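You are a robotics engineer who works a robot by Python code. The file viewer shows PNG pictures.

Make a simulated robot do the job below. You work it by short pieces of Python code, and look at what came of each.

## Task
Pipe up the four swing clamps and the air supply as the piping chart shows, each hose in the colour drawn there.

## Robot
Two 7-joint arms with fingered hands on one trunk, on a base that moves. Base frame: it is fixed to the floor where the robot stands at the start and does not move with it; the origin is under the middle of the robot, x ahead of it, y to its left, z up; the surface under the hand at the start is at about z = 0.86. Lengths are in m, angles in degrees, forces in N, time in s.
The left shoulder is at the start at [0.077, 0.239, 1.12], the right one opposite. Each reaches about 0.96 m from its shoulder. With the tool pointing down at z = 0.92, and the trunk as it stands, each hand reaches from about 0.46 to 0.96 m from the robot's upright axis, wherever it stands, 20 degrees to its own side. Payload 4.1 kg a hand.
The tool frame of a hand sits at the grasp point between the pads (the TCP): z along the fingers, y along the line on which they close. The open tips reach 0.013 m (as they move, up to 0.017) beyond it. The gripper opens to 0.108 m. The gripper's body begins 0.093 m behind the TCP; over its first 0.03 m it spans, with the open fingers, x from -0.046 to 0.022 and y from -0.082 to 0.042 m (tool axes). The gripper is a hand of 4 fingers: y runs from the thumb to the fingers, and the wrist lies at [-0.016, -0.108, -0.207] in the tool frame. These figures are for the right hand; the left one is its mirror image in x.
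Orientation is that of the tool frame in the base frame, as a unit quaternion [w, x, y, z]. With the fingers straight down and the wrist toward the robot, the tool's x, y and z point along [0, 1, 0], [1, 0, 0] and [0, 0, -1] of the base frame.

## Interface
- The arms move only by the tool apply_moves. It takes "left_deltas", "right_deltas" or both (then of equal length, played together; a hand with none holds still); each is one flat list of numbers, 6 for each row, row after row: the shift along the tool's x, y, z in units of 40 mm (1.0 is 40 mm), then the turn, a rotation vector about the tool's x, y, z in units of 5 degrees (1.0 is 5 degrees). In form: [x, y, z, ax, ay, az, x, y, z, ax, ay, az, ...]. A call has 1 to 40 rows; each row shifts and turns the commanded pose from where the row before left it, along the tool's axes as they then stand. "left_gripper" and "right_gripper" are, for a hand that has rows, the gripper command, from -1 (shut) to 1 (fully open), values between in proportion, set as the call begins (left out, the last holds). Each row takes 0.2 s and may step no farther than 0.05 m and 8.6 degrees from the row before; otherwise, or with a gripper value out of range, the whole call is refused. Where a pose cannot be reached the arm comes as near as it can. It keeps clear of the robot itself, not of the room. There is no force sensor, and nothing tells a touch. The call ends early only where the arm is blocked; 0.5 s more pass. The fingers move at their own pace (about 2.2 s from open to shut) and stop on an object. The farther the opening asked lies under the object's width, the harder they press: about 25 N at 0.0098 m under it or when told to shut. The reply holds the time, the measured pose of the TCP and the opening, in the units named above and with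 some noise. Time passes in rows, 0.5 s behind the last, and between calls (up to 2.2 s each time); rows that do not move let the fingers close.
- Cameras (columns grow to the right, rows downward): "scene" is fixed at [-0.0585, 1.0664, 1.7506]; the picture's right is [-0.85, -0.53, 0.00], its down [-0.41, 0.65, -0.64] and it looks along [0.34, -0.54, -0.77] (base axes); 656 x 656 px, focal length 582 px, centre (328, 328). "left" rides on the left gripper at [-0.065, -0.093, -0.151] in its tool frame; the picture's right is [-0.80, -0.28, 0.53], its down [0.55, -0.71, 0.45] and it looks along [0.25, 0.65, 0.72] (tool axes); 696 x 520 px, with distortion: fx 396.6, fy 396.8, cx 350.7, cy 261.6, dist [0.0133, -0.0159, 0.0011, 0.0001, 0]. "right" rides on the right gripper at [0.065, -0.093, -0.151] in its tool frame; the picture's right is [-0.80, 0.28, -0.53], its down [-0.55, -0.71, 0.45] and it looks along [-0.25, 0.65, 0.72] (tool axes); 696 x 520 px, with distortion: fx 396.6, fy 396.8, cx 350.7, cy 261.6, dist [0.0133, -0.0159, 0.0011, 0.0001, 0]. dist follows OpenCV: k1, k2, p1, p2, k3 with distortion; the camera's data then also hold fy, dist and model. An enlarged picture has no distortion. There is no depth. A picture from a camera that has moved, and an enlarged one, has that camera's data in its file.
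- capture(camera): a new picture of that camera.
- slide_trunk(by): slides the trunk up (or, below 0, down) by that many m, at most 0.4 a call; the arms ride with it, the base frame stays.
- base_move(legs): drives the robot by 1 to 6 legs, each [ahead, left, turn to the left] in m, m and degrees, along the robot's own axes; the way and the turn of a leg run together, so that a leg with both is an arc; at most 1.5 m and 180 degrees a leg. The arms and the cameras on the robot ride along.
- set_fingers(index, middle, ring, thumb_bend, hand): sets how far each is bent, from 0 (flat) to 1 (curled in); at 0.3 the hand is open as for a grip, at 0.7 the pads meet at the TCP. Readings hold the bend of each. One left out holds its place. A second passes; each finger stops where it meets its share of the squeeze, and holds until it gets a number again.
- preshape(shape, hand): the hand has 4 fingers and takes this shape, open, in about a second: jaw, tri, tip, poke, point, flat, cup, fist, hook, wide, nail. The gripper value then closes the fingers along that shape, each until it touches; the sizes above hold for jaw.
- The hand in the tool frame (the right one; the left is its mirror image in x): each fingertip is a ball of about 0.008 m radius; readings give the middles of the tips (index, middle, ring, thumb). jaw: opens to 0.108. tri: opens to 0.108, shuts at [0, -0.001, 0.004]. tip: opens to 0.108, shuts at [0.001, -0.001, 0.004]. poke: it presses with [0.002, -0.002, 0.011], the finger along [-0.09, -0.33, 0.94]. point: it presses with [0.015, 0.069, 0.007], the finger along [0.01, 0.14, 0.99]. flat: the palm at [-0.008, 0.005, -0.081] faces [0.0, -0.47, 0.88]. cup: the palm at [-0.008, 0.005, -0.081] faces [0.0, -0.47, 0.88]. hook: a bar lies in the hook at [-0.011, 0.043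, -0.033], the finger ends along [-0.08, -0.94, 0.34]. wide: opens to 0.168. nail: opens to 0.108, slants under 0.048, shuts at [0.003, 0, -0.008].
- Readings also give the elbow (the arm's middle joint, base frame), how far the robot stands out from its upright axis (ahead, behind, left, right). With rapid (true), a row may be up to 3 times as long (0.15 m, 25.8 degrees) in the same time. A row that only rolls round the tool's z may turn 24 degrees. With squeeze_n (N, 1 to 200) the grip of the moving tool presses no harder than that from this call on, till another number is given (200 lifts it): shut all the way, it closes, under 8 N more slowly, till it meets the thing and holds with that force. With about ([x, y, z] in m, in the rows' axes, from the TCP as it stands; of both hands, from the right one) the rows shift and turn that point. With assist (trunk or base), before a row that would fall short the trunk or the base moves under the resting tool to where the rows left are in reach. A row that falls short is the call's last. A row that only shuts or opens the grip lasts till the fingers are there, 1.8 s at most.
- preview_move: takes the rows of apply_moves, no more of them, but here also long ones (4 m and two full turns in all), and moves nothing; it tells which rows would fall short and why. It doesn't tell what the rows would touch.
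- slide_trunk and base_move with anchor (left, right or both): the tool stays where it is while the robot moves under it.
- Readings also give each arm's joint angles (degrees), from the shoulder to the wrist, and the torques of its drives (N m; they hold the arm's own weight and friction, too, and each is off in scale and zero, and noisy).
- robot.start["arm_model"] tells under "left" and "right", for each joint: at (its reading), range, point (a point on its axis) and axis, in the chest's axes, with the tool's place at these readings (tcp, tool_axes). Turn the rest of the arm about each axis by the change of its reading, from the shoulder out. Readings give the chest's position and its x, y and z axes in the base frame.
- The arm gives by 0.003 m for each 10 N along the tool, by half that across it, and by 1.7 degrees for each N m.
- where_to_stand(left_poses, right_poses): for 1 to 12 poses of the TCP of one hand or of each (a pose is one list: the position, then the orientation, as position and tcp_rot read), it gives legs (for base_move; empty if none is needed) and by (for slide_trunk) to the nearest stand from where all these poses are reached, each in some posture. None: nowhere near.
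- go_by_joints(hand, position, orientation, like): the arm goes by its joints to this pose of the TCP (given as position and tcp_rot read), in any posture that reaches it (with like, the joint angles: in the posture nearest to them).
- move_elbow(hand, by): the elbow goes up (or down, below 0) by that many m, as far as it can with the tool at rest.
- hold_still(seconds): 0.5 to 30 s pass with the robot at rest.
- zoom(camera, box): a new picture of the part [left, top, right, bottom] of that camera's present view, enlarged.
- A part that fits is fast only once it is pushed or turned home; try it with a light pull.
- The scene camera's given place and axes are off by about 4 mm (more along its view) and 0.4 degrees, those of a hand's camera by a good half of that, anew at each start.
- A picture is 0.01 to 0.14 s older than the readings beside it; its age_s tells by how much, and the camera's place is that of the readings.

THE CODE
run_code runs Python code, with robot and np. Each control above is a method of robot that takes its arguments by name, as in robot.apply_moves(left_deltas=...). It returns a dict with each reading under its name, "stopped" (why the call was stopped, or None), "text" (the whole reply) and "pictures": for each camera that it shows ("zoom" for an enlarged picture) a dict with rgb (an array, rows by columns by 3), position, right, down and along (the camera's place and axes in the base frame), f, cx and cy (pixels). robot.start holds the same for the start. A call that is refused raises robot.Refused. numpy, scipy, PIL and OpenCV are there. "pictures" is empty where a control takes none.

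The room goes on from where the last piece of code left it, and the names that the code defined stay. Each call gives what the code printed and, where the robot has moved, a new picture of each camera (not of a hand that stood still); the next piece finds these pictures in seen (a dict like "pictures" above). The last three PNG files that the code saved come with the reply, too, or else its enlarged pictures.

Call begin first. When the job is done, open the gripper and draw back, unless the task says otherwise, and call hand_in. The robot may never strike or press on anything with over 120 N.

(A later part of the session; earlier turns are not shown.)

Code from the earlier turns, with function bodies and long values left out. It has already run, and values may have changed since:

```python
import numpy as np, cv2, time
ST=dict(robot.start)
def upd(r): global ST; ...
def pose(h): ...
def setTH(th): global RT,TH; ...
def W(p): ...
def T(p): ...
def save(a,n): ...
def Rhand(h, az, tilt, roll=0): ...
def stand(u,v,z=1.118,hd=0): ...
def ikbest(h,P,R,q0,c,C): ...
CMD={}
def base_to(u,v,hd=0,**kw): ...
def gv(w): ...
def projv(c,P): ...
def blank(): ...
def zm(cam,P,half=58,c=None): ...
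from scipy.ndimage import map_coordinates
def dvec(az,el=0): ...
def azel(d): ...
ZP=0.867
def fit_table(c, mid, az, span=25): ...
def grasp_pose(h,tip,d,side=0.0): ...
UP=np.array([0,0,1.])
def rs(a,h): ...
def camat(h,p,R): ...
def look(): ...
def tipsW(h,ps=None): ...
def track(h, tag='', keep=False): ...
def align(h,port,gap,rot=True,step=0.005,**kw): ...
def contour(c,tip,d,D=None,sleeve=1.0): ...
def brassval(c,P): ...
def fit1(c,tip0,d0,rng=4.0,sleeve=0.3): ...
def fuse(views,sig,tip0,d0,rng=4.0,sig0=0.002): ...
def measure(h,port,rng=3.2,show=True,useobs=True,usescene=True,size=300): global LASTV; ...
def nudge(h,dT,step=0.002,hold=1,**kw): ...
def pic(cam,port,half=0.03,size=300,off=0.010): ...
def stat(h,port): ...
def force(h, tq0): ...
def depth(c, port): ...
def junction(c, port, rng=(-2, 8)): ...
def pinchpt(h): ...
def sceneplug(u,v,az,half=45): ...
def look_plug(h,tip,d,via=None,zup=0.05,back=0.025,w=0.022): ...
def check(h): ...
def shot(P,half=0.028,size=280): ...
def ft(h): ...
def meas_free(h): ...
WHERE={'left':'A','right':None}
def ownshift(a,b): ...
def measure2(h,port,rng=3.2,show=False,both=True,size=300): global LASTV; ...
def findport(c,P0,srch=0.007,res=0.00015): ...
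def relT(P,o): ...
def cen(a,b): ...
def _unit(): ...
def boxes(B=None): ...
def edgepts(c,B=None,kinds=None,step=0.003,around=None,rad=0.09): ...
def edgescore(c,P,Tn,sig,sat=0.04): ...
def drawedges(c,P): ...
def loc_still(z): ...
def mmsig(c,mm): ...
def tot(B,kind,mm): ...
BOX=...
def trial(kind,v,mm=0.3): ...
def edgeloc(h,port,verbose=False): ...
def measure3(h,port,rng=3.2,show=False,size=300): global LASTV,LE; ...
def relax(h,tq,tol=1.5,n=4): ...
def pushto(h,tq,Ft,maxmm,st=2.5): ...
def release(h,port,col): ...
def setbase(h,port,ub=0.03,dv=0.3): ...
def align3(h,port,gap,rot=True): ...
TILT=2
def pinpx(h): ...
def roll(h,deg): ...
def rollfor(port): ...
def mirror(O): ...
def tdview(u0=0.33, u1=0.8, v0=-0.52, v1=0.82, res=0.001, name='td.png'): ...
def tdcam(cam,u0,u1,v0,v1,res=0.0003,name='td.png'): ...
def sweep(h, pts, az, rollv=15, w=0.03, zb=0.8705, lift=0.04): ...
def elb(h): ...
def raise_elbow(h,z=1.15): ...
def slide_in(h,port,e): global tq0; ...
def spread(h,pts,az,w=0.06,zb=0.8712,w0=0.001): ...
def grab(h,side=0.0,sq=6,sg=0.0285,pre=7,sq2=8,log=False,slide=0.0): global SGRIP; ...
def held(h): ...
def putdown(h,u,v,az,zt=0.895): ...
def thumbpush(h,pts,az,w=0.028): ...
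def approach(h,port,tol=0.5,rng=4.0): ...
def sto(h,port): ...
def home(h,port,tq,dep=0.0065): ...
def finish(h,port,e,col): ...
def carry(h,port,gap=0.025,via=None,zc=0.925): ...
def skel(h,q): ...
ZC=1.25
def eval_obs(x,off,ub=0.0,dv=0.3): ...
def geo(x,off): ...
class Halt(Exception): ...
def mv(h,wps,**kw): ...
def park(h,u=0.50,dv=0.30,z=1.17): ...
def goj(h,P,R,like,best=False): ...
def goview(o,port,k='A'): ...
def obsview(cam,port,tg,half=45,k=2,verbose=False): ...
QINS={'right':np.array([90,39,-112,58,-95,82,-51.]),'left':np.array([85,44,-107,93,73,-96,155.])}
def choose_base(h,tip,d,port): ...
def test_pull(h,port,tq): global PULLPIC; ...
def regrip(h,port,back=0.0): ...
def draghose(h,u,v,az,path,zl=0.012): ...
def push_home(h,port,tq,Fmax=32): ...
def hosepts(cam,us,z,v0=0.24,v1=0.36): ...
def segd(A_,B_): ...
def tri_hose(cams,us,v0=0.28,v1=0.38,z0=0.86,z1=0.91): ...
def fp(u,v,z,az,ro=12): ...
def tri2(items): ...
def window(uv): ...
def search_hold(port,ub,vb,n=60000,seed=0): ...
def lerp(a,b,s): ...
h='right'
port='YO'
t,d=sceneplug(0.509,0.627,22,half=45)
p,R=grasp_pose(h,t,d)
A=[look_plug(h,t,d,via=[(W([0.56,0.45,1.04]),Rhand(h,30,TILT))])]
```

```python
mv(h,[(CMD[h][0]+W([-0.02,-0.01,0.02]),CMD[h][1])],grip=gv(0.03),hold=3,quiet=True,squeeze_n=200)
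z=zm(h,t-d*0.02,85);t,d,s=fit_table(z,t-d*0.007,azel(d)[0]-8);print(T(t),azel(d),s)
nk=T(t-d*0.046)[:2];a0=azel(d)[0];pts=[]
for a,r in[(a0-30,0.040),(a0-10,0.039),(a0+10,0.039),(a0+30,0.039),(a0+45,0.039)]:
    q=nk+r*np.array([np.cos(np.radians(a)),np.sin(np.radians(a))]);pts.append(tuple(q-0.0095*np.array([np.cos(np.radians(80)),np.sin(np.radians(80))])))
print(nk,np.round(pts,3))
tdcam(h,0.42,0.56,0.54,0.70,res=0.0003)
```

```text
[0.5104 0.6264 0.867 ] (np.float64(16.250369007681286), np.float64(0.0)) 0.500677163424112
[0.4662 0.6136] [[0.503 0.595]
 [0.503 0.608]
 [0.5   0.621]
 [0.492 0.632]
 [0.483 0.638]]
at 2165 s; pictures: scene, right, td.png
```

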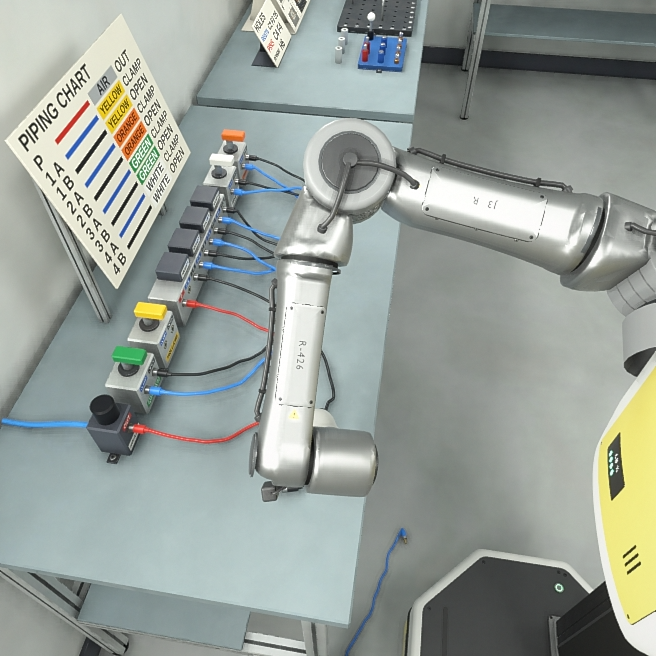

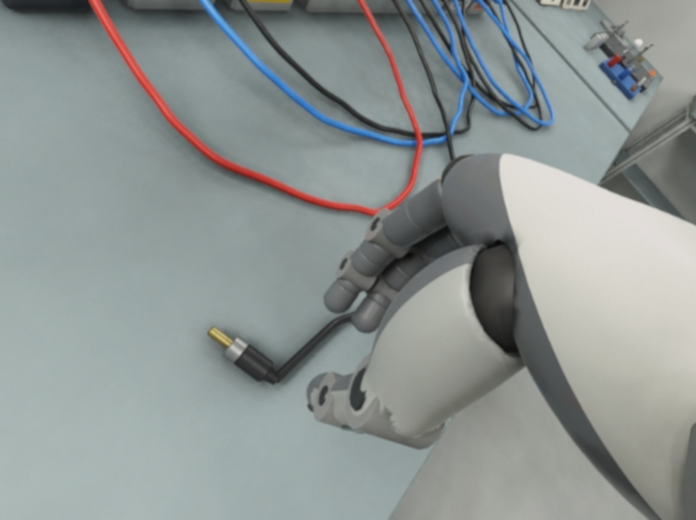

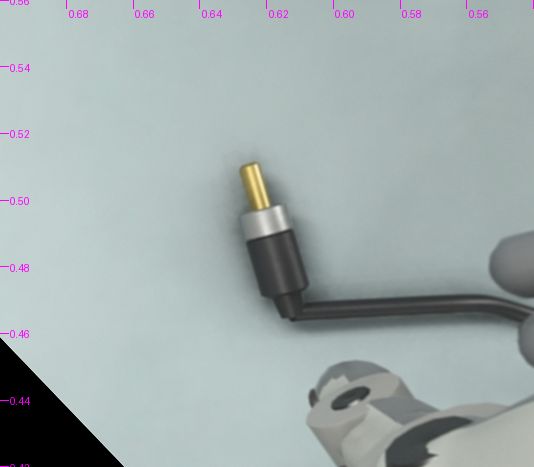

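```python
sweep(h,pts,80,rollv=14,zb=0.8705)
mv(h,[(W([0.47,0.60,0.95]),Rhand(h,80,TILT))],step=0.015,hold=2,quiet=True)
tdcam(h,0.40,0.54,0.56,0.72,res=0.0003)
```

```text
down [-0.  -0.1 -0.3] [[0.5047 0.6033 0.8708]
 [0.5008 0.585  0.871 ]
 [0.4587 0.601  0.8834]]
end [-0.5 -0.1 -0.4]
at 2174 s; pictures: scene, right, td.png
```

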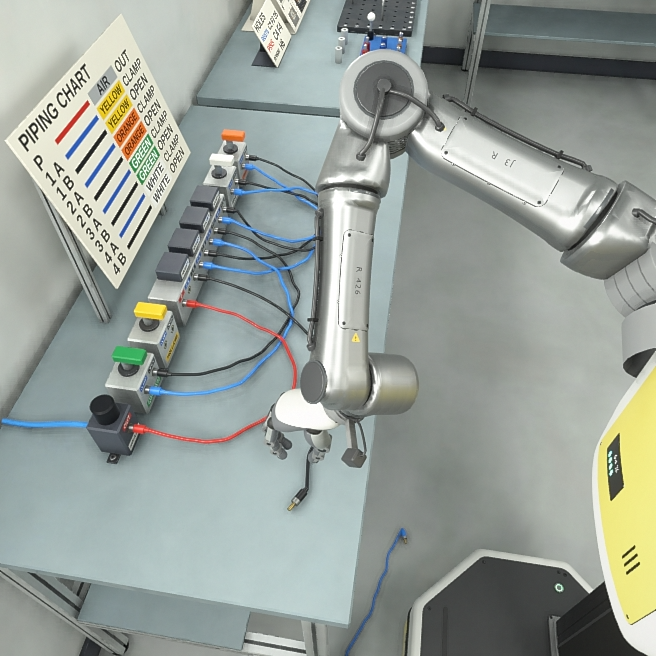

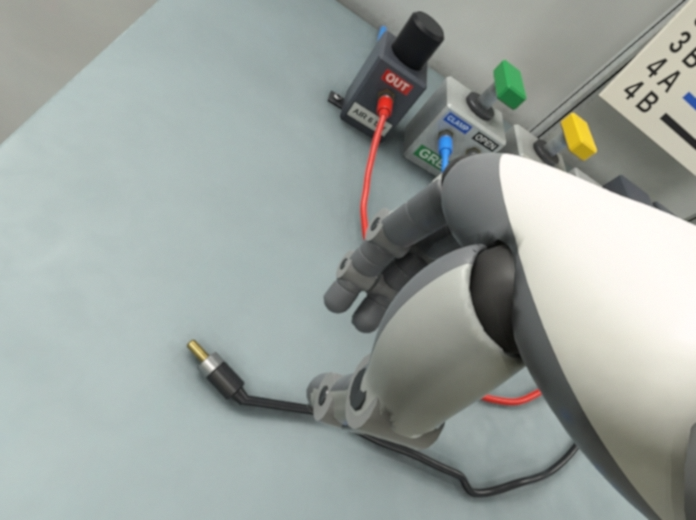

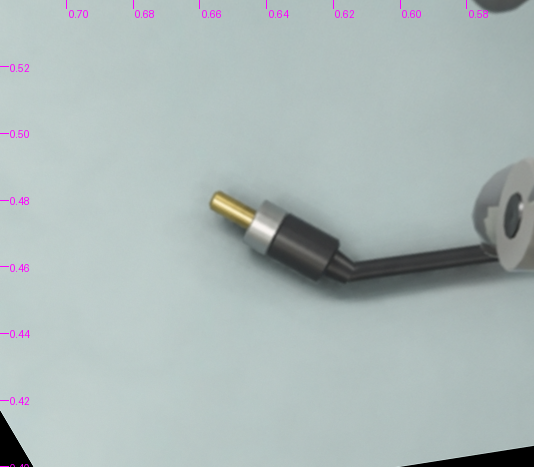

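```python
A=[look_plug(h,W([0.481,0.656,ZP]),dvec(61))];A.append(grab(h,sq2=9));print(held(h));save(np.hstack(A),'a.png')
```

```text
own: tip [0.4801 0.6565 0.867 ] az 61.0 0.53 q [  99.   36. -110.  118. -123.   80.  -38.]
press [  1.    1.8 -10.5] steps 2 tips z [0.8687 0.8699 0.8696] [295.5 325.7]
   closed w 0.0115 [  9.   10.2   5.2  -9.7  10.1   4.6   0.4 -16.2   2.4] [295.6 327.2]
   40 w 0.0088 [  8.6   9.7   4.   -8.4   9.6   4.5  -0.7 -14.9   3.4] [295.  327.2]
held? score 0.59 tip [29.4 -2.7  7.8] dir [0.998 0.015 0.021] w 0.0088 [  9.7   9.6 -14.9]
True
at 2187 s; pictures: scene, right, a.png
```

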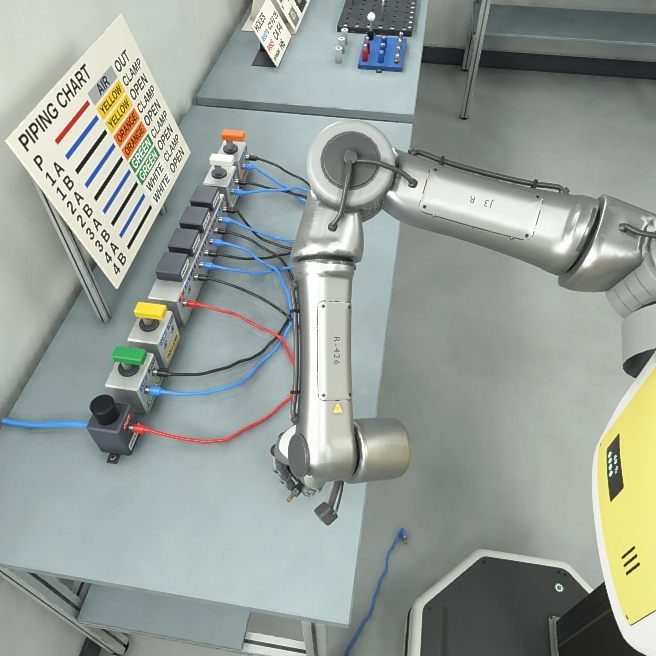

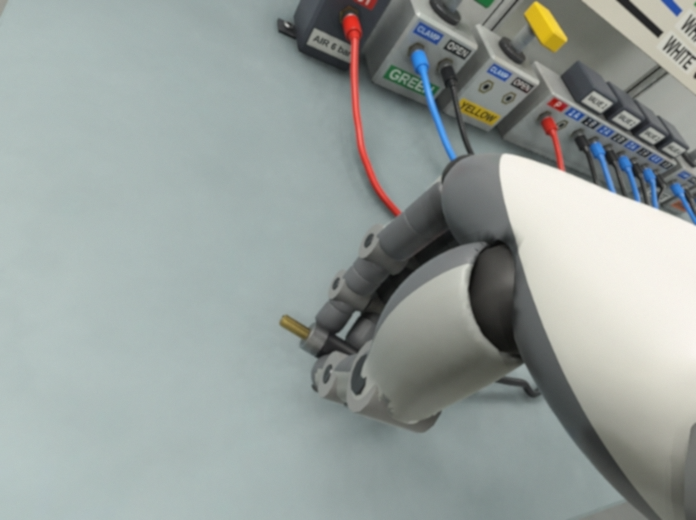

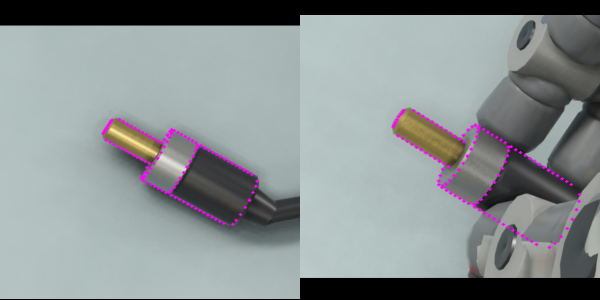

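```python
mv(h,[(np.r_[CMD[h][0][:2],0.94],CMD[h][1]),(W([0.54,0.58,0.955]),Rhand(h,35,TILT))],step=0.012,ang=4,hold=1)
base_to(-0.015,0.68);print(held(h),T(pose(h)[0]))
A=[carry(h,port,via=[(W([0.645,0.46,0.958]),Rhand(h,10,TILT)),(W([0.675,0.375,0.945]),Rhand(h,2,TILT))])];print(held(h))
goview('left',port)
e=approach(h,port); save(LASTV,'b.png'); print(e, ST[h+'_joint angles'])
```

```text
right at [0.5396 0.5782 0.9554] err mm [-0.4 -1.8  0.4] deg [-0.1 -0.3  0.1] w 0.0088 q [ 100.   38. -107.  100. -108.   84.  -39.]
base (array([-0.0131,  0.6791]), np.float64(0.1999999999999993))
True [0.5729 0.5533 0.9546]
right at [0.7065 0.362  0.9178] err mm [-0.3  0.8  0.5] deg [-0.1 -0.2  0.2] w 0.0065 q [  89.   38. -111.   58. -103.   88.  -50.]
held? score 0.56 tip [30.3 -2.8  8.1] dir [ 0.998 -0.005  0.032] w 0.0065 [  8.9   9.6 -15.1]
True
left q [ 60.  54. -67. 109. 128. -27.  67.] elbow [0.3626 1.154  1.1731]
watcher q [ 57.  52. -67. 107. 126. -28.  65.] elbow [0.3611 1.1506 1.1504]
tip-port [-24.26  -0.02   0.74] az,el [1.6 2.9] [('r', 0.56, 0.0, -0.2), ('l', 0.43, -0.0, 0.2)] n 2 edge 0.7 [-0.4 -0.1 -0.2] inhand [31.3 -2.9  7.3] w 0.0066
LOST
None [88.0, 34.1, -109.7, 47.9, -100.4, 89.9, -57.5]
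at 2204 s; pictures: scene, right, left, b.png
```

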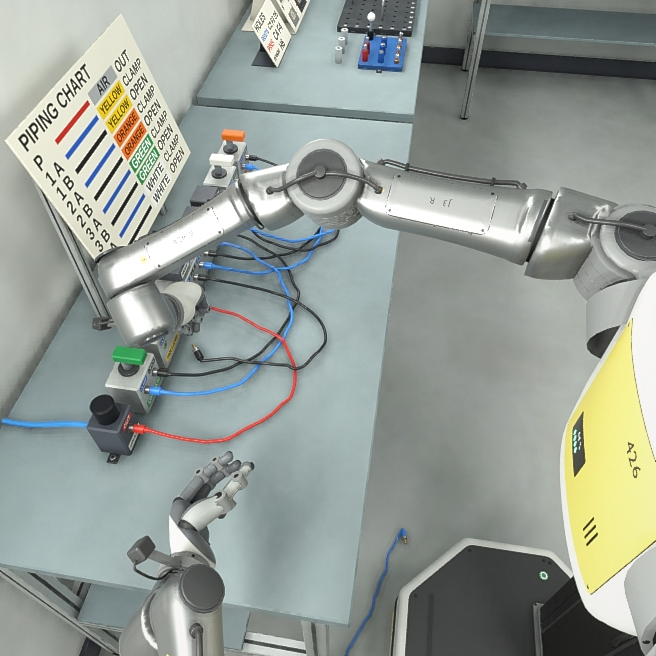

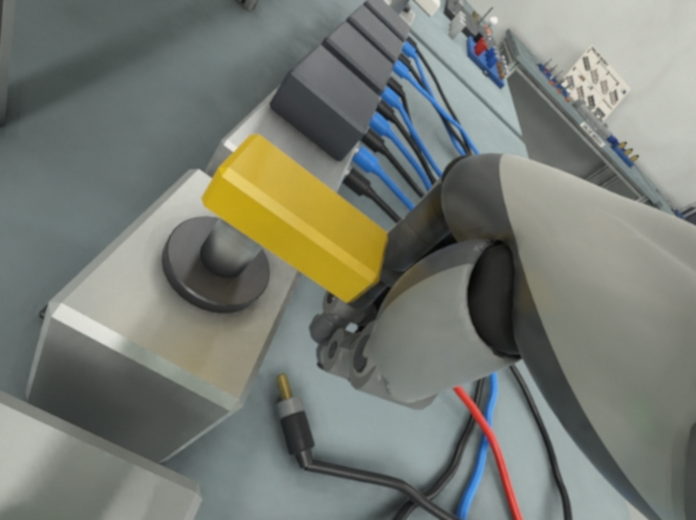

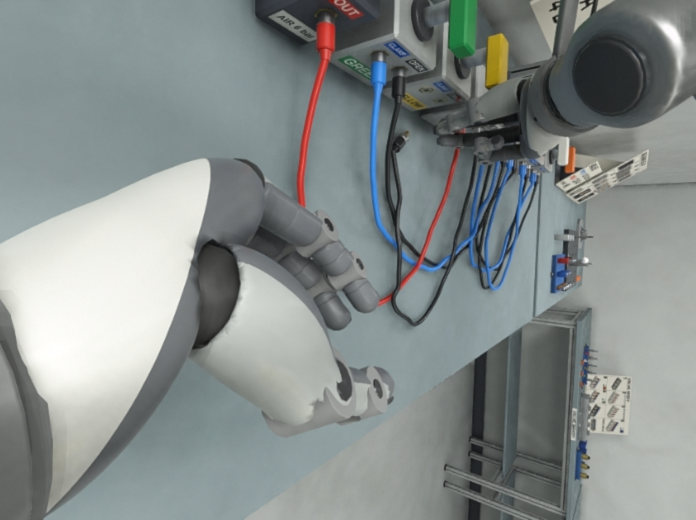

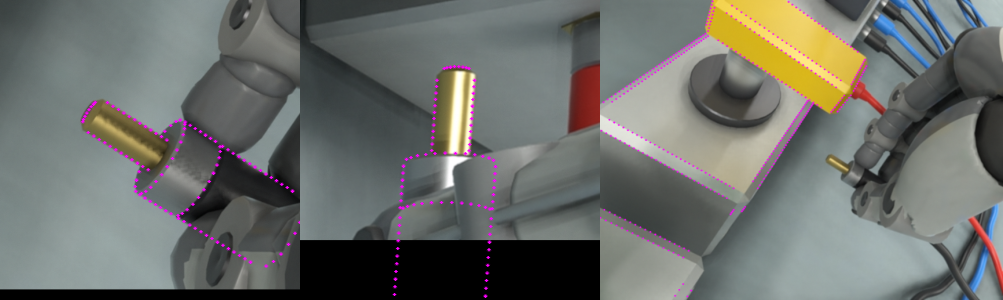

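```python
p0,R0=CMD['right'];mv('right',[(p0+W([-0.04,0,0.01]),R0),(p0+W([-0.07,-0.02,0.08]),R0),(W([0.56,0.10,1.08]),Rhand('right',50,TILT))],step=0.012,grip=gv(0.022),quiet=True,squeeze_n=200)
WHERE['left']=None
goj('left',W([0.58,0.52,1.03]),Rhand('left',-175,0,10),np.array([85.6,20,-100,80,85,-27,10.]))
mv('left',[(W([0.60,0.46,0.99]),Rhand('left',-178,0,20))],step=0.015,hold=2,quiet=True,grip=gv(0.028),squeeze_n=200);c1=zm('left',W([0.56,0.40,0.88]),200)
mv('left',[(W([0.60,0.34,0.99]),Rhand('left',-178,0,0))],step=0.015,hold=2,quiet=True);c2=zm('left',W([0.56,0.40,0.88]),200)
for r in tri_hose([c1,c2],[0.49,0.50,0.51,0.52,0.53,0.54,0.55,0.56,0.57,0.58],v0=0.36,v1=0.45,z1=0.92): print(r)
save(np.hstack([rs(x['rgb'],450) for x in(c1,c2)]),'a.png')
```

```text
left q [ 91.  32. -88. 101.  91. -28.   1.] elbow [0.4581 0.9766 1.2965]
(0.49, 0.3606, 0.898, 164, 148)
(0.5, 0.3706, 0.8732, 149, 536)
(0.51, 0.3805, 0.8678, 146, 384)
(0.52, 0.3872, 0.8688, 132, 188)
(0.53, 0.3865, 0.869, 149, 283)
(0.54, 0.387, 0.8759, 150, 193)
(0.55, 0.3887, 0.8762, 150, 154)
(0.56, 0.3894, 0.8763, 156, 141)
(0.57, 0.3907, 0.8862, 170, 203)
(0.58, 0.3936, 0.9006, 162, 159)
at 2220 s; pictures: scene, right, left, a.png
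```

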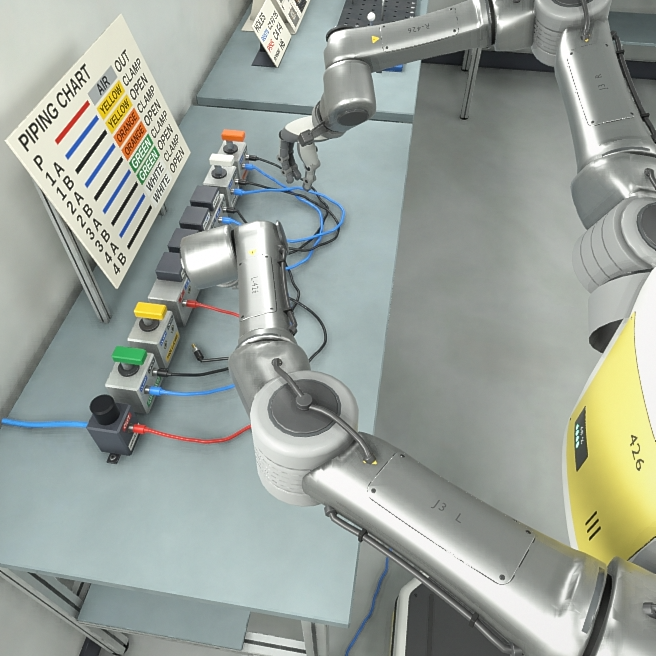

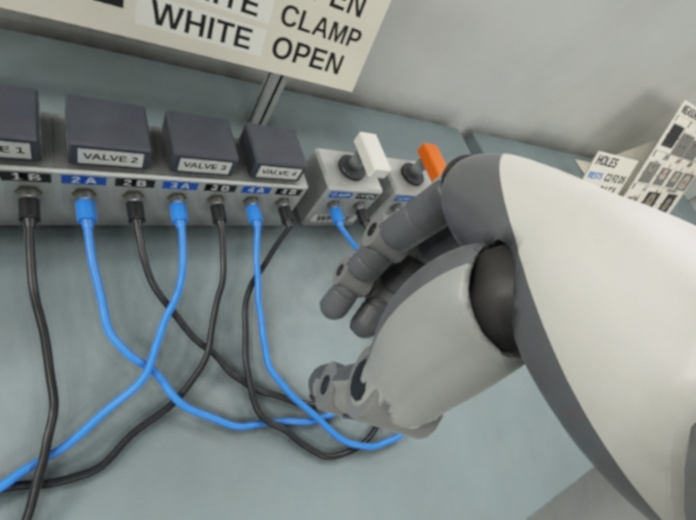

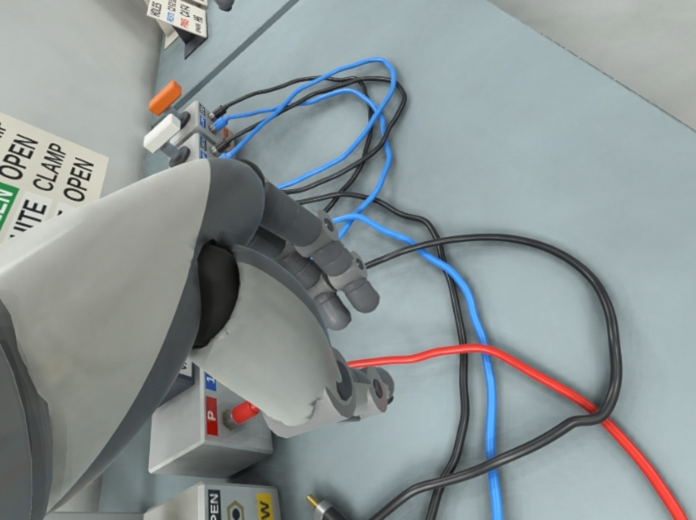

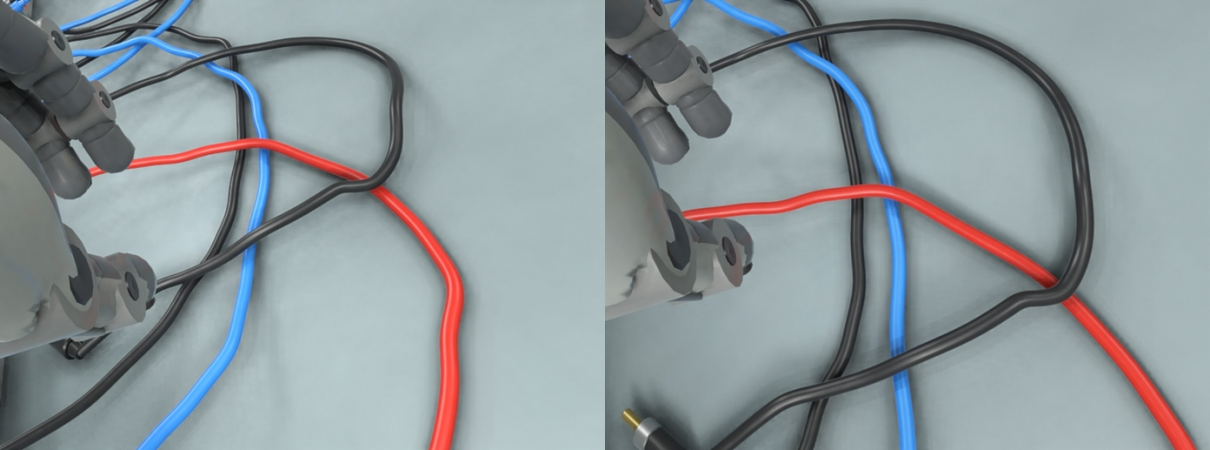

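```python
def tri_hose_v(cams,vs_,u0,u1,z0=0.86,z1=0.93):
    G=[cv2.GaussianBlur(c['rgb'].astype('f4').max(2),(0,0),4) for c in cams];out=[]
    us,zs=np.meshgrid(np.arange(u0,u1,0.0005),np.arange(z0,z1,0.0005))
    for v in vs_:
        P=np.stack([us,np.full(us.shape,v),zs],-1)@RT.T;S=0
        for c,g in zip(cams,G):
            uv=projv(c,P);S=S+map_coordinates(g,[uv[...,1],uv[...,0]],order=1,cval=255)
        m=S<S.min()+25;out.append((v,round(float(us[m].mean()),4),round(float(zs[m].mean()),4),int(S.min()),int(m.sum()),round(float(zs[m].std()),4)))
    return out
mv('left',[(W([0.50,0.44,0.98]),Rhand('left',-150,0,15))],step=0.015,hold=2,quiet=True);c3=zm('left',W([0.49,0.34,0.88]),200)
mv('left',[(W([0.54,0.44,0.96]),Rhand('left',-125,0,0))],step=0.015,hold=2,quiet=True);c4=zm('left',W([0.49,0.34,0.88]),200)
for r in tri_hose_v([c2,c3,c4],[0.28,0.30,0.32,0.33,0.34,0.35,0.36,0.37],0.45,0.53): print(r)
save(np.hstack([rs(x['rgb'],400) for x in(c3,c4)]),'a.png')
```

```text
(0.28, 0.487, 0.8728, 230, 376, 0.0077)
(0.3, 0.4776, 0.8649, 216, 120, 0.0032)
(0.32, 0.4773, 0.8651, 198, 115, 0.0025)
(0.33, 0.4793, 0.8692, 215, 116, 0.0025)
(0.34, 0.4832, 0.8708, 230, 111, 0.0025)
(0.35, 0.4881, 0.8728, 243, 127, 0.0027)
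(0.36, 0.494, 0.8724, 224, 108, 0.0027)
(0.37, 0.5013, 0.8673, 219, 137, 0.0033)
at 2225 s; pictures: scene, left, a.png
```

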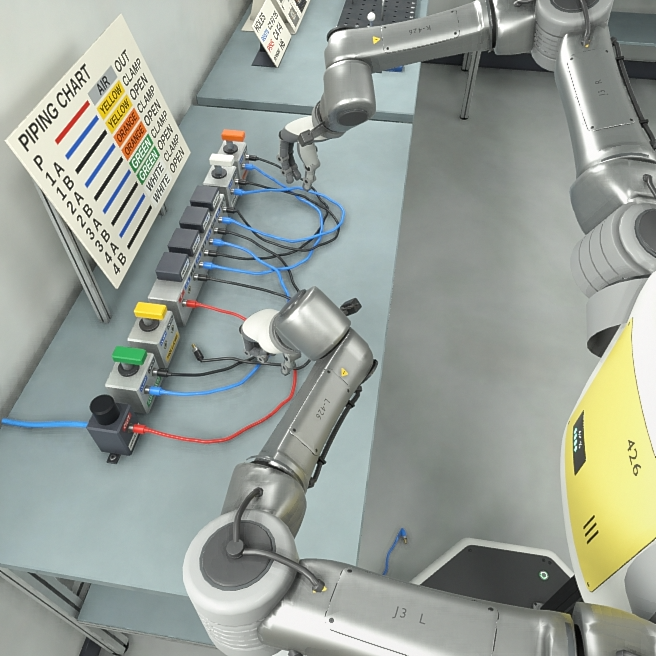

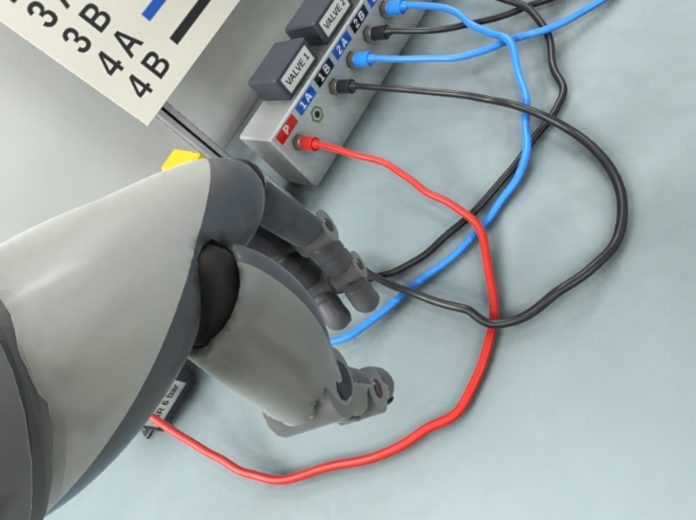

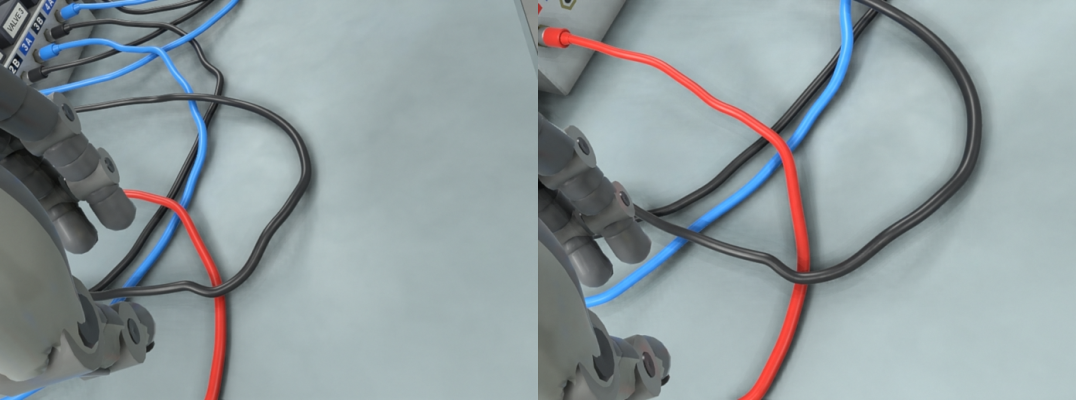

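```python
h='left';R=Rhand(h,-119,0,0);P=W([0.489,0.352,0.8690])-R@pinchpt(h)
mv(h,[(P+UP*0.06,R),(P+UP*0.025,R)],step=0.012,hold=1,quiet=True,grip=gv(0.022));mv(h,[(P+UP*0.005,R)],step=0.005,hold=1,frm='meas',quiet=True);tq=np.array(ST[h+'_joint torques']);nudge(h,[0,0,-0.005],step=0.003);print(force(h,tq),tipsW(h)@RT)
A=[rs(zm(h,pose(h)[0],120)['rgb'],350)]
upd(robot.apply_moves(**{h+'_deltas':[0]*6*6,h+'_gripper':-1,'squeeze_n':10}));print('closed',ST[h+'_grip_width'],ft(h))
nudge(h,[0,0,0.015],step=0.002);print(ft(h))
A.append(rs(zm(h,pose(h)[0],120)['rgb'],350))
mv(h,[(W([0.448,0.335,0.887]),Rhand(h,-135,0,0))],step=0.004,ang=2,hold=2,quiet=True);print(ft(h),ST[h+'_joint angles'])
save(np.hstack(A),'a.png');tdview(0.40,0.78,0.2,0.5,0.0005)
```

```text
[ 0.  -0.6 -1.7] [[0.5021 0.3336 0.8672]
 [0.5114 0.3488 0.8685]
 [0.4741 0.3609 0.8703]]
closed 0.0 [-10.2   5.4   5.3   9.6   5.1   5.1  -1.5  -9.5   4.2]
[-10.2   5.4   5.3  10.4   5.6   5.   -1.5  -9.5   4.2]
[-10.2   5.4   5.3   9.8   3.9   3.5  -1.5  -9.5   4.2] [85.1, -5.5, -97.4, 86.5, 38.9, -58.5, 85.3]
at 2237 s; pictures: scene, left, a.png, td.png
```

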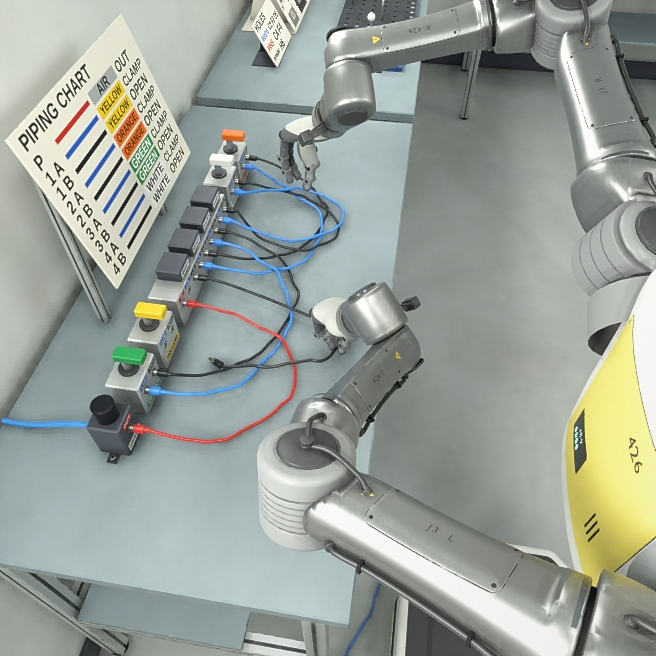

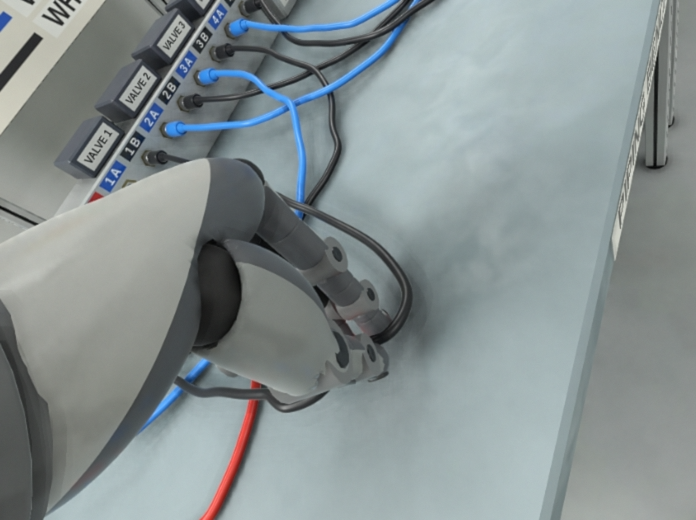

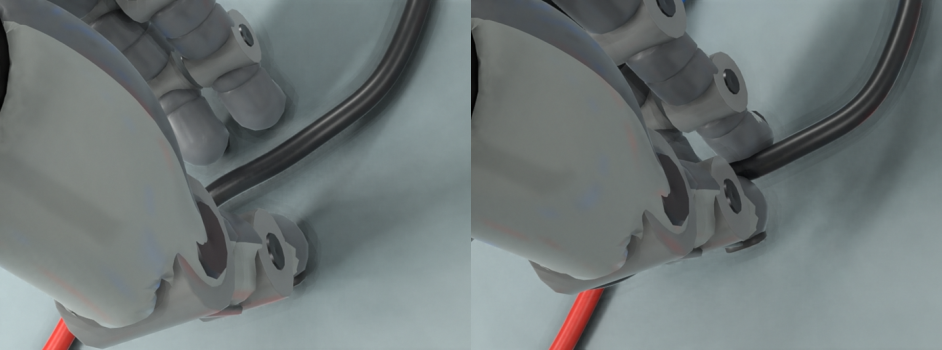

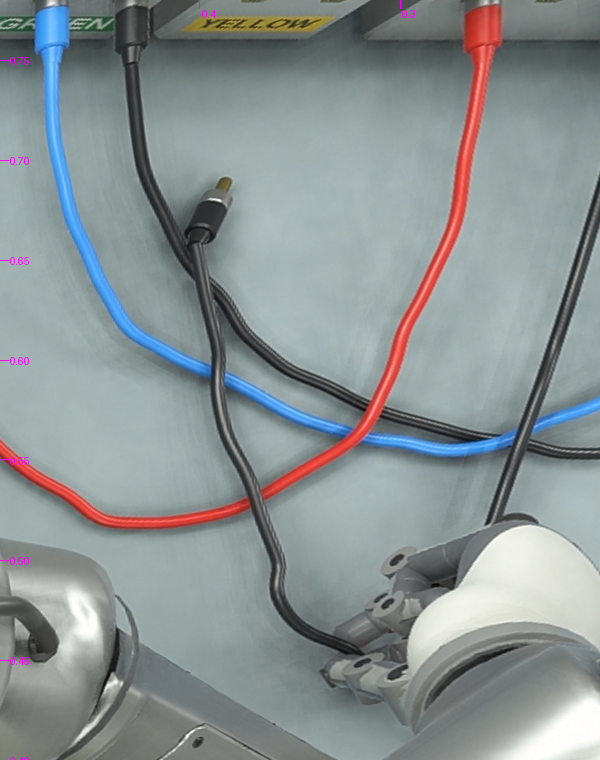

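```python
mv(h,[(W([0.445,0.325,0.887]),Rhand(h,-155,0,0))],step=0.004,ang=1.5,hold=3,quiet=True);print(ft(h),ST[h+'_joint angles'])
tdview(0.40,0.78,0.2,0.5,0.0005)
```

```text
[-10.2   5.4   5.3   9.8   3.9   3.5  -1.5  -9.5   4.2] [88.4, -3.8, -99.2, 85.0, 46.0, -42.4, 66.4]
at 2241 s; pictures: scene, left, td.png
```

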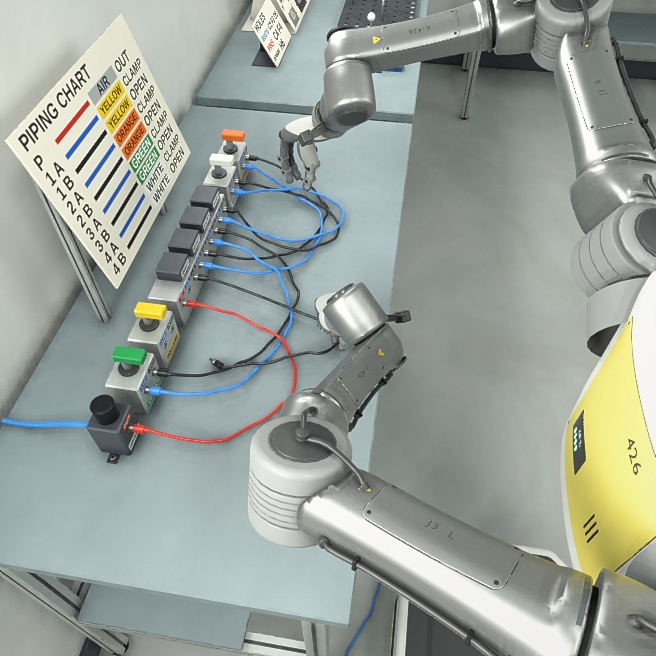

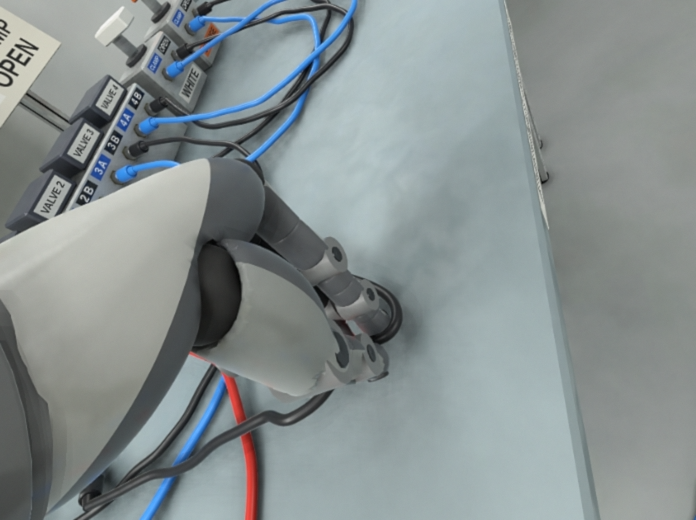

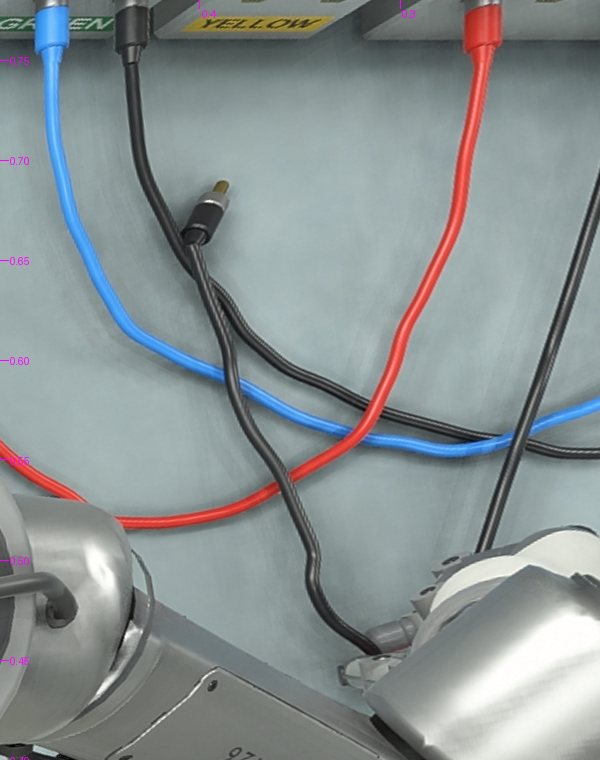

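```python
mv(h,[(W([0.447,0.327,0.876]),Rhand(h,-150,0,0))],step=0.004,ang=1.5,hold=1,quiet=True)
mv(h,[(None,None)],grip=gv(0.024),hold=3,quiet=True,squeeze_n=200)
mv(h,[(W([0.447,0.327,0.93]),Rhand(h,-150,0,0)),(W([0.50,0.55,1.06]),Rhand(h,-150,0,20))],step=0.015,quiet=True)
goview('left','YO')
tdview(0.40,0.78,0.2,0.5,0.0005)
c1=zm('left',W([0.63,0.40,0.88]),90);c2=zm('scene',W([0.63,0.40,0.88]),40)
for r in tri_hose([c1,c2],[0.58,0.60,0.61,0.62,0.63],v0=0.375,v1=0.44,z1=0.91): print(r)
save(np.hstack([rs(x['rgb'],450) for x in(c1,c2)]),'a.png')
```

```text
left q [ 58.  53. -66. 110. 126. -28.  69.] elbow [0.3598 1.1555 1.1648]
watcher q [ 56.  51. -66. 106. 126. -29.  64.] elbow [0.3562 1.1497 1.1459]
(0.58, 0.3951, 0.8785, 138, 170)
(0.6, 0.3946, 0.877, 139, 412)
(0.61, 0.3859, 0.8688, 125, 362)
(0.62, 0.387, 0.8664, 111, 221)
(0.63, 0.3933, 0.8671, 108, 286)
at 2253 s; pictures: scene, left, td.png, a.png
```

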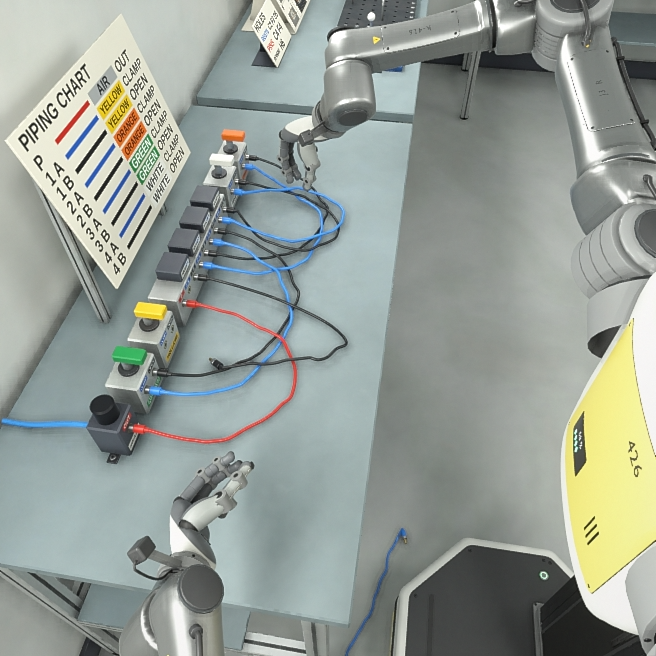

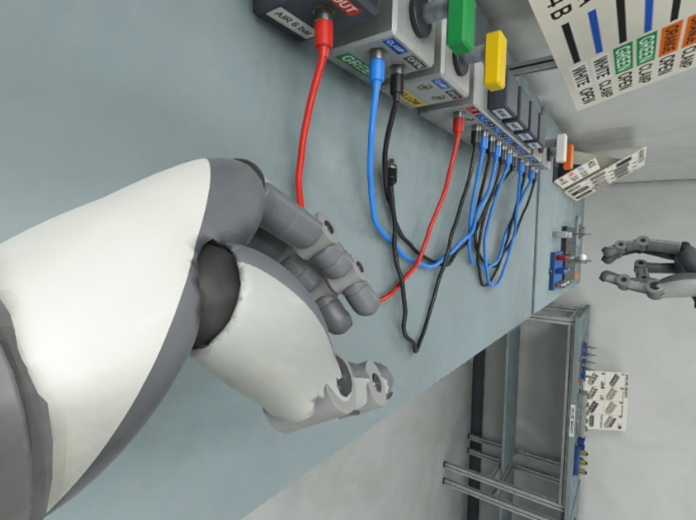

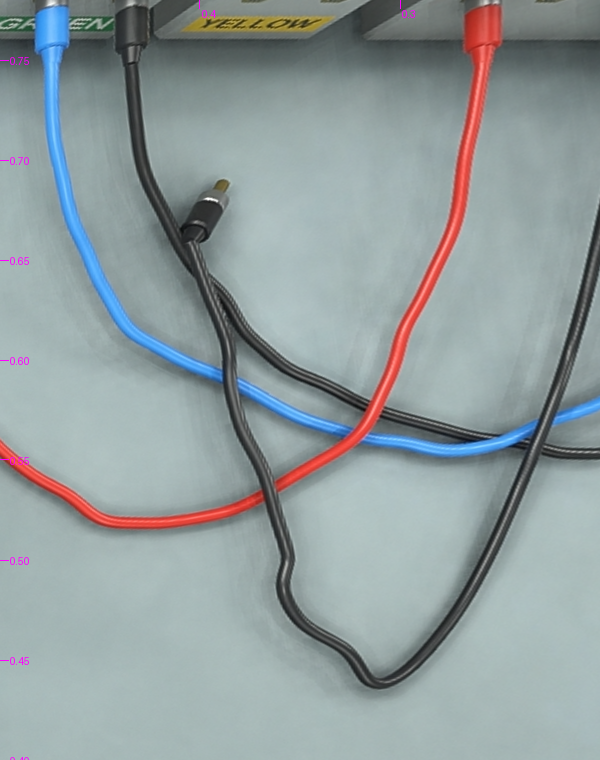

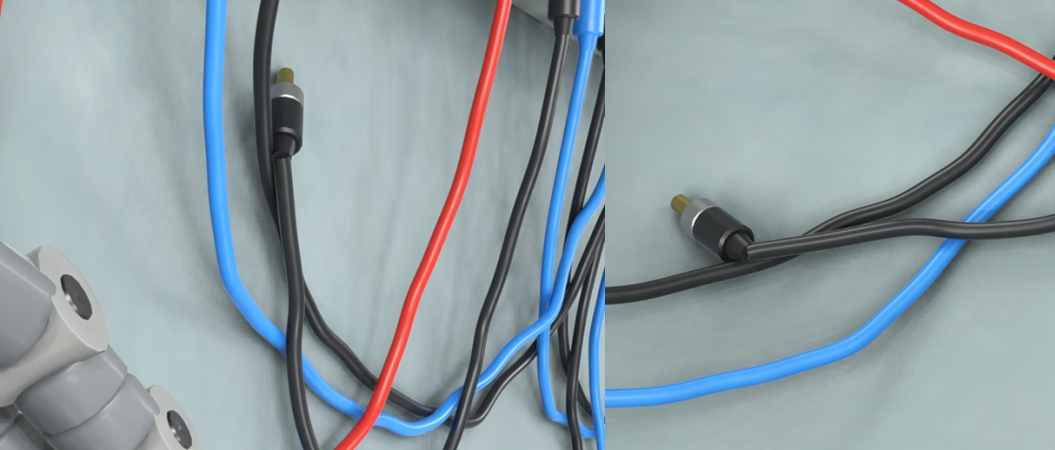

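```python
h='right'
def tp(u,v,z,az=5,ro=-15,w=0.028):
    R=Rhand(h,az,0,ro);return (W([u,v,z])-R@np.array([0,-w/2-0.008,0.003]),R)
mv(h,[(W([0.60,0.30,1.02]),Rhand(h,20,0,-5)),tp(0.62,0.425,0.95),tp(0.62,0.425,0.905)],step=0.015,grip=gv(0.028),hold=2,quiet=True,squeeze_n=200);print(tipsW(h)@RT)
mv(h,[tp(0.62,0.425,0.880)],step=0.005,hold=1,frm='meas',quiet=True)
mv(h,[tp(0.62,0.362,0.879)],step=0.004,hold=2,quiet=True);A=[rs(zm('left',W([0.65,0.37,0.88]),90)['rgb'],400)]
mv(h,[tp(0.62,0.368,0.879),tp(0.62,0.368,0.94)],step=0.008,hold=2,quiet=True)
A.append(rs(zm('left',W([0.65,0.37,0.88]),90)['rgb'],400));save(np.hstack(A),'a.png');tdcam(h,0.58,0.74,0.30,0.46,res=0.0003)
```

```text
[[0.635  0.3828 0.9147]
 [0.616  0.3815 0.916 ]
 [0.6212 0.4244 0.9046]]
at 2268 s; pictures: scene, right, a.png, td.png
```

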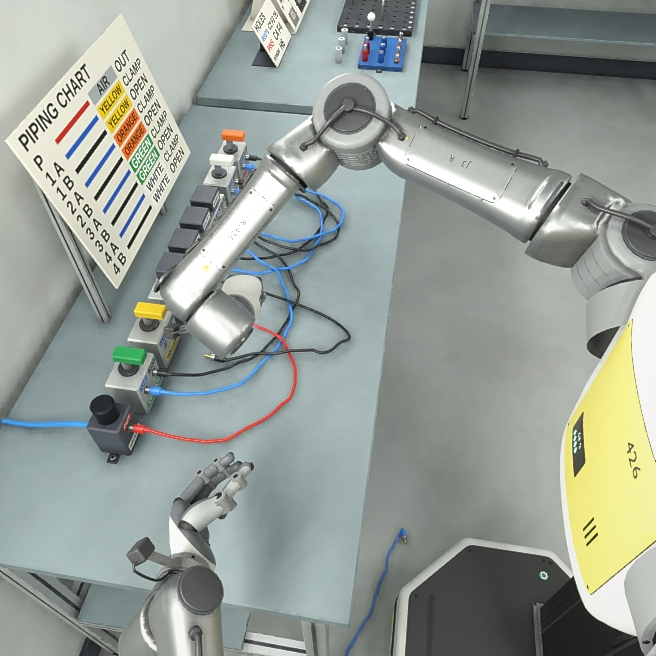

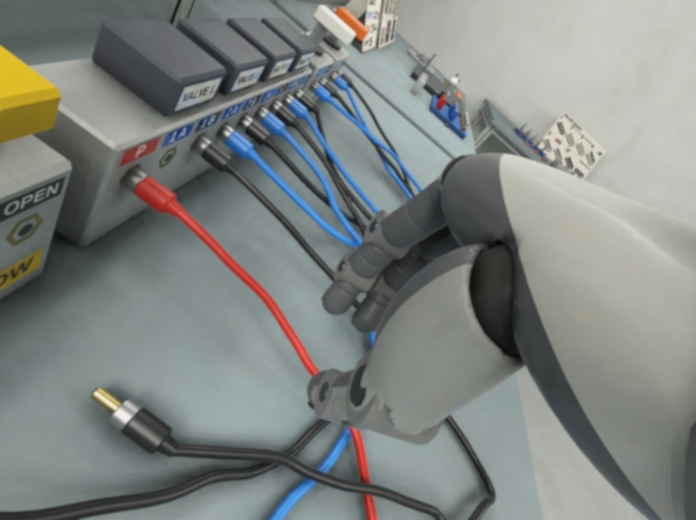

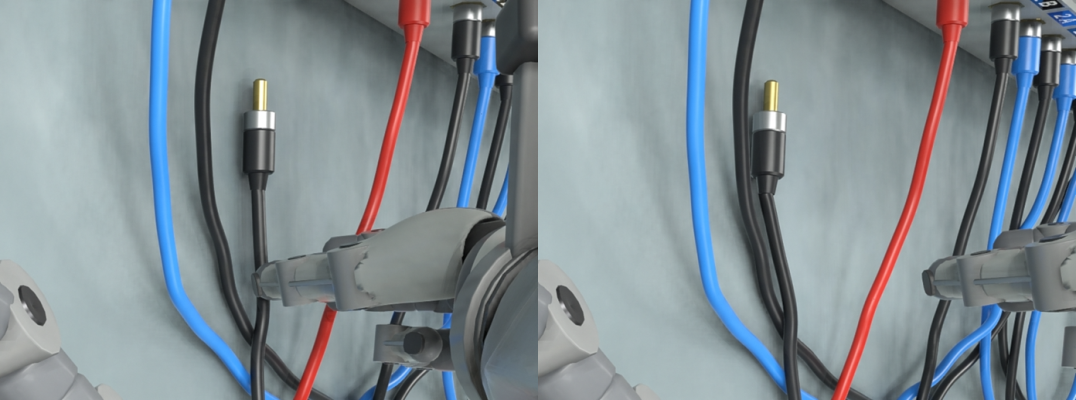

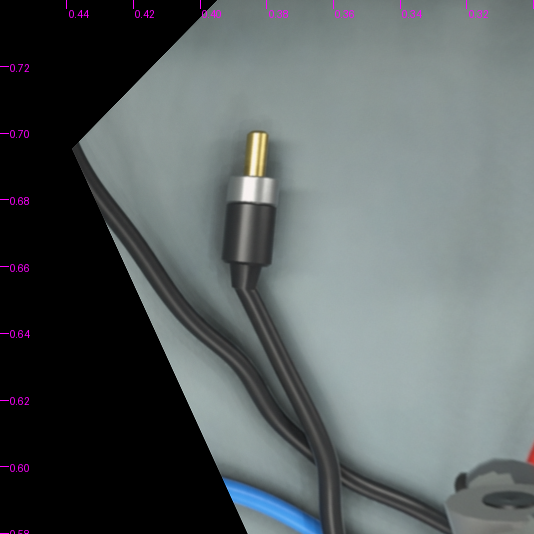

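```python
t,d=W([0.70,0.383,ZP]),dvec(-4)
p,R=grasp_pose(h,t,d);print(T(camat(h,p,R)['position']))
A=[look_plug(h,t,d)];save(np.hstack(A),'a.png')
```

```text
[0.7358 0.4706 1.0248]
own: tip [0.6993 0.3823 0.867 ] az -6.2 0.52 q [  89.   46. -105.   75. -100.   90.  -38.]
at 2270 s; pictures: scene, right, a.png
```

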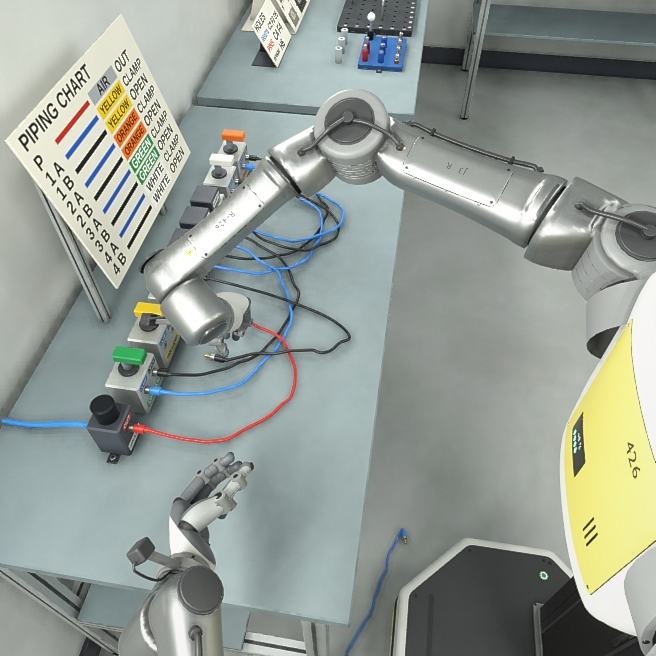

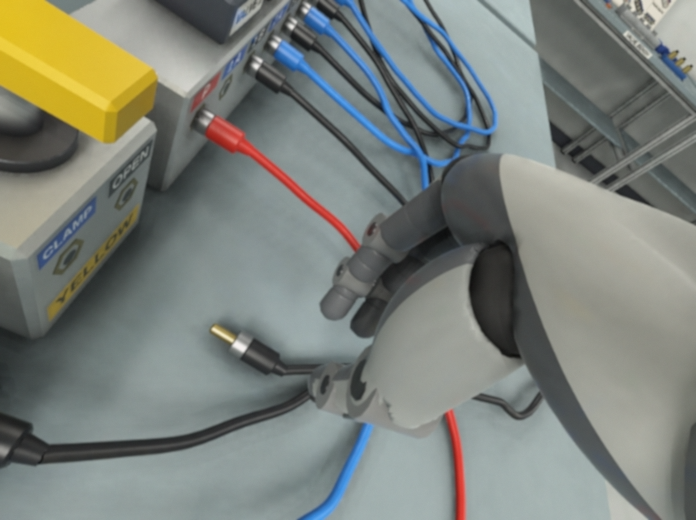

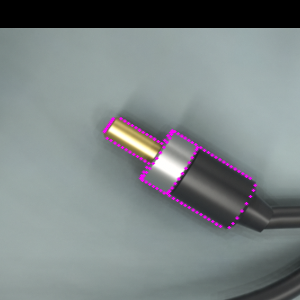

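```python
print(BOX)
A=[grab(h,sq2=8)];print(held(h));save(np.hstack(A),'a.png')
```

```text
{'valve': [6.3, 56.3, 28, 28, 53.9, 1.9], 'arm': [-7.7, 44.3, 12.05, 62, 77.95, 2], 'body': [0.3, 60.2, 40, -50, 30, 3], 'man': [0.25, 60.2, 165.4, -50, 28, 2], 'air': [0.3, 56.2, 28, -50, 32, 3]}
press [ 0.4  0.6 -7.2] steps 1 tips z [0.8705 0.87   0.8707] [298.5 329.5]
   closed w 0.0085 [ 10.3  10.    3.8  -8.9   9.5   3.8  -0.4 -14.3   2.8] [299.  330.7]
   40 w 0.0061 [ 10.    9.7   5.   -8.6   9.9   4.    0.9 -15.2   3.7] [297.9 330.6]
held? score 0.55 tip [26.5 -1.8  6.6] dir [ 0.997 -0.024  0.043] w 0.0061 [  9.7   9.9 -15.2]
True
at 2282 s; pictures: scene, right, a.png
```

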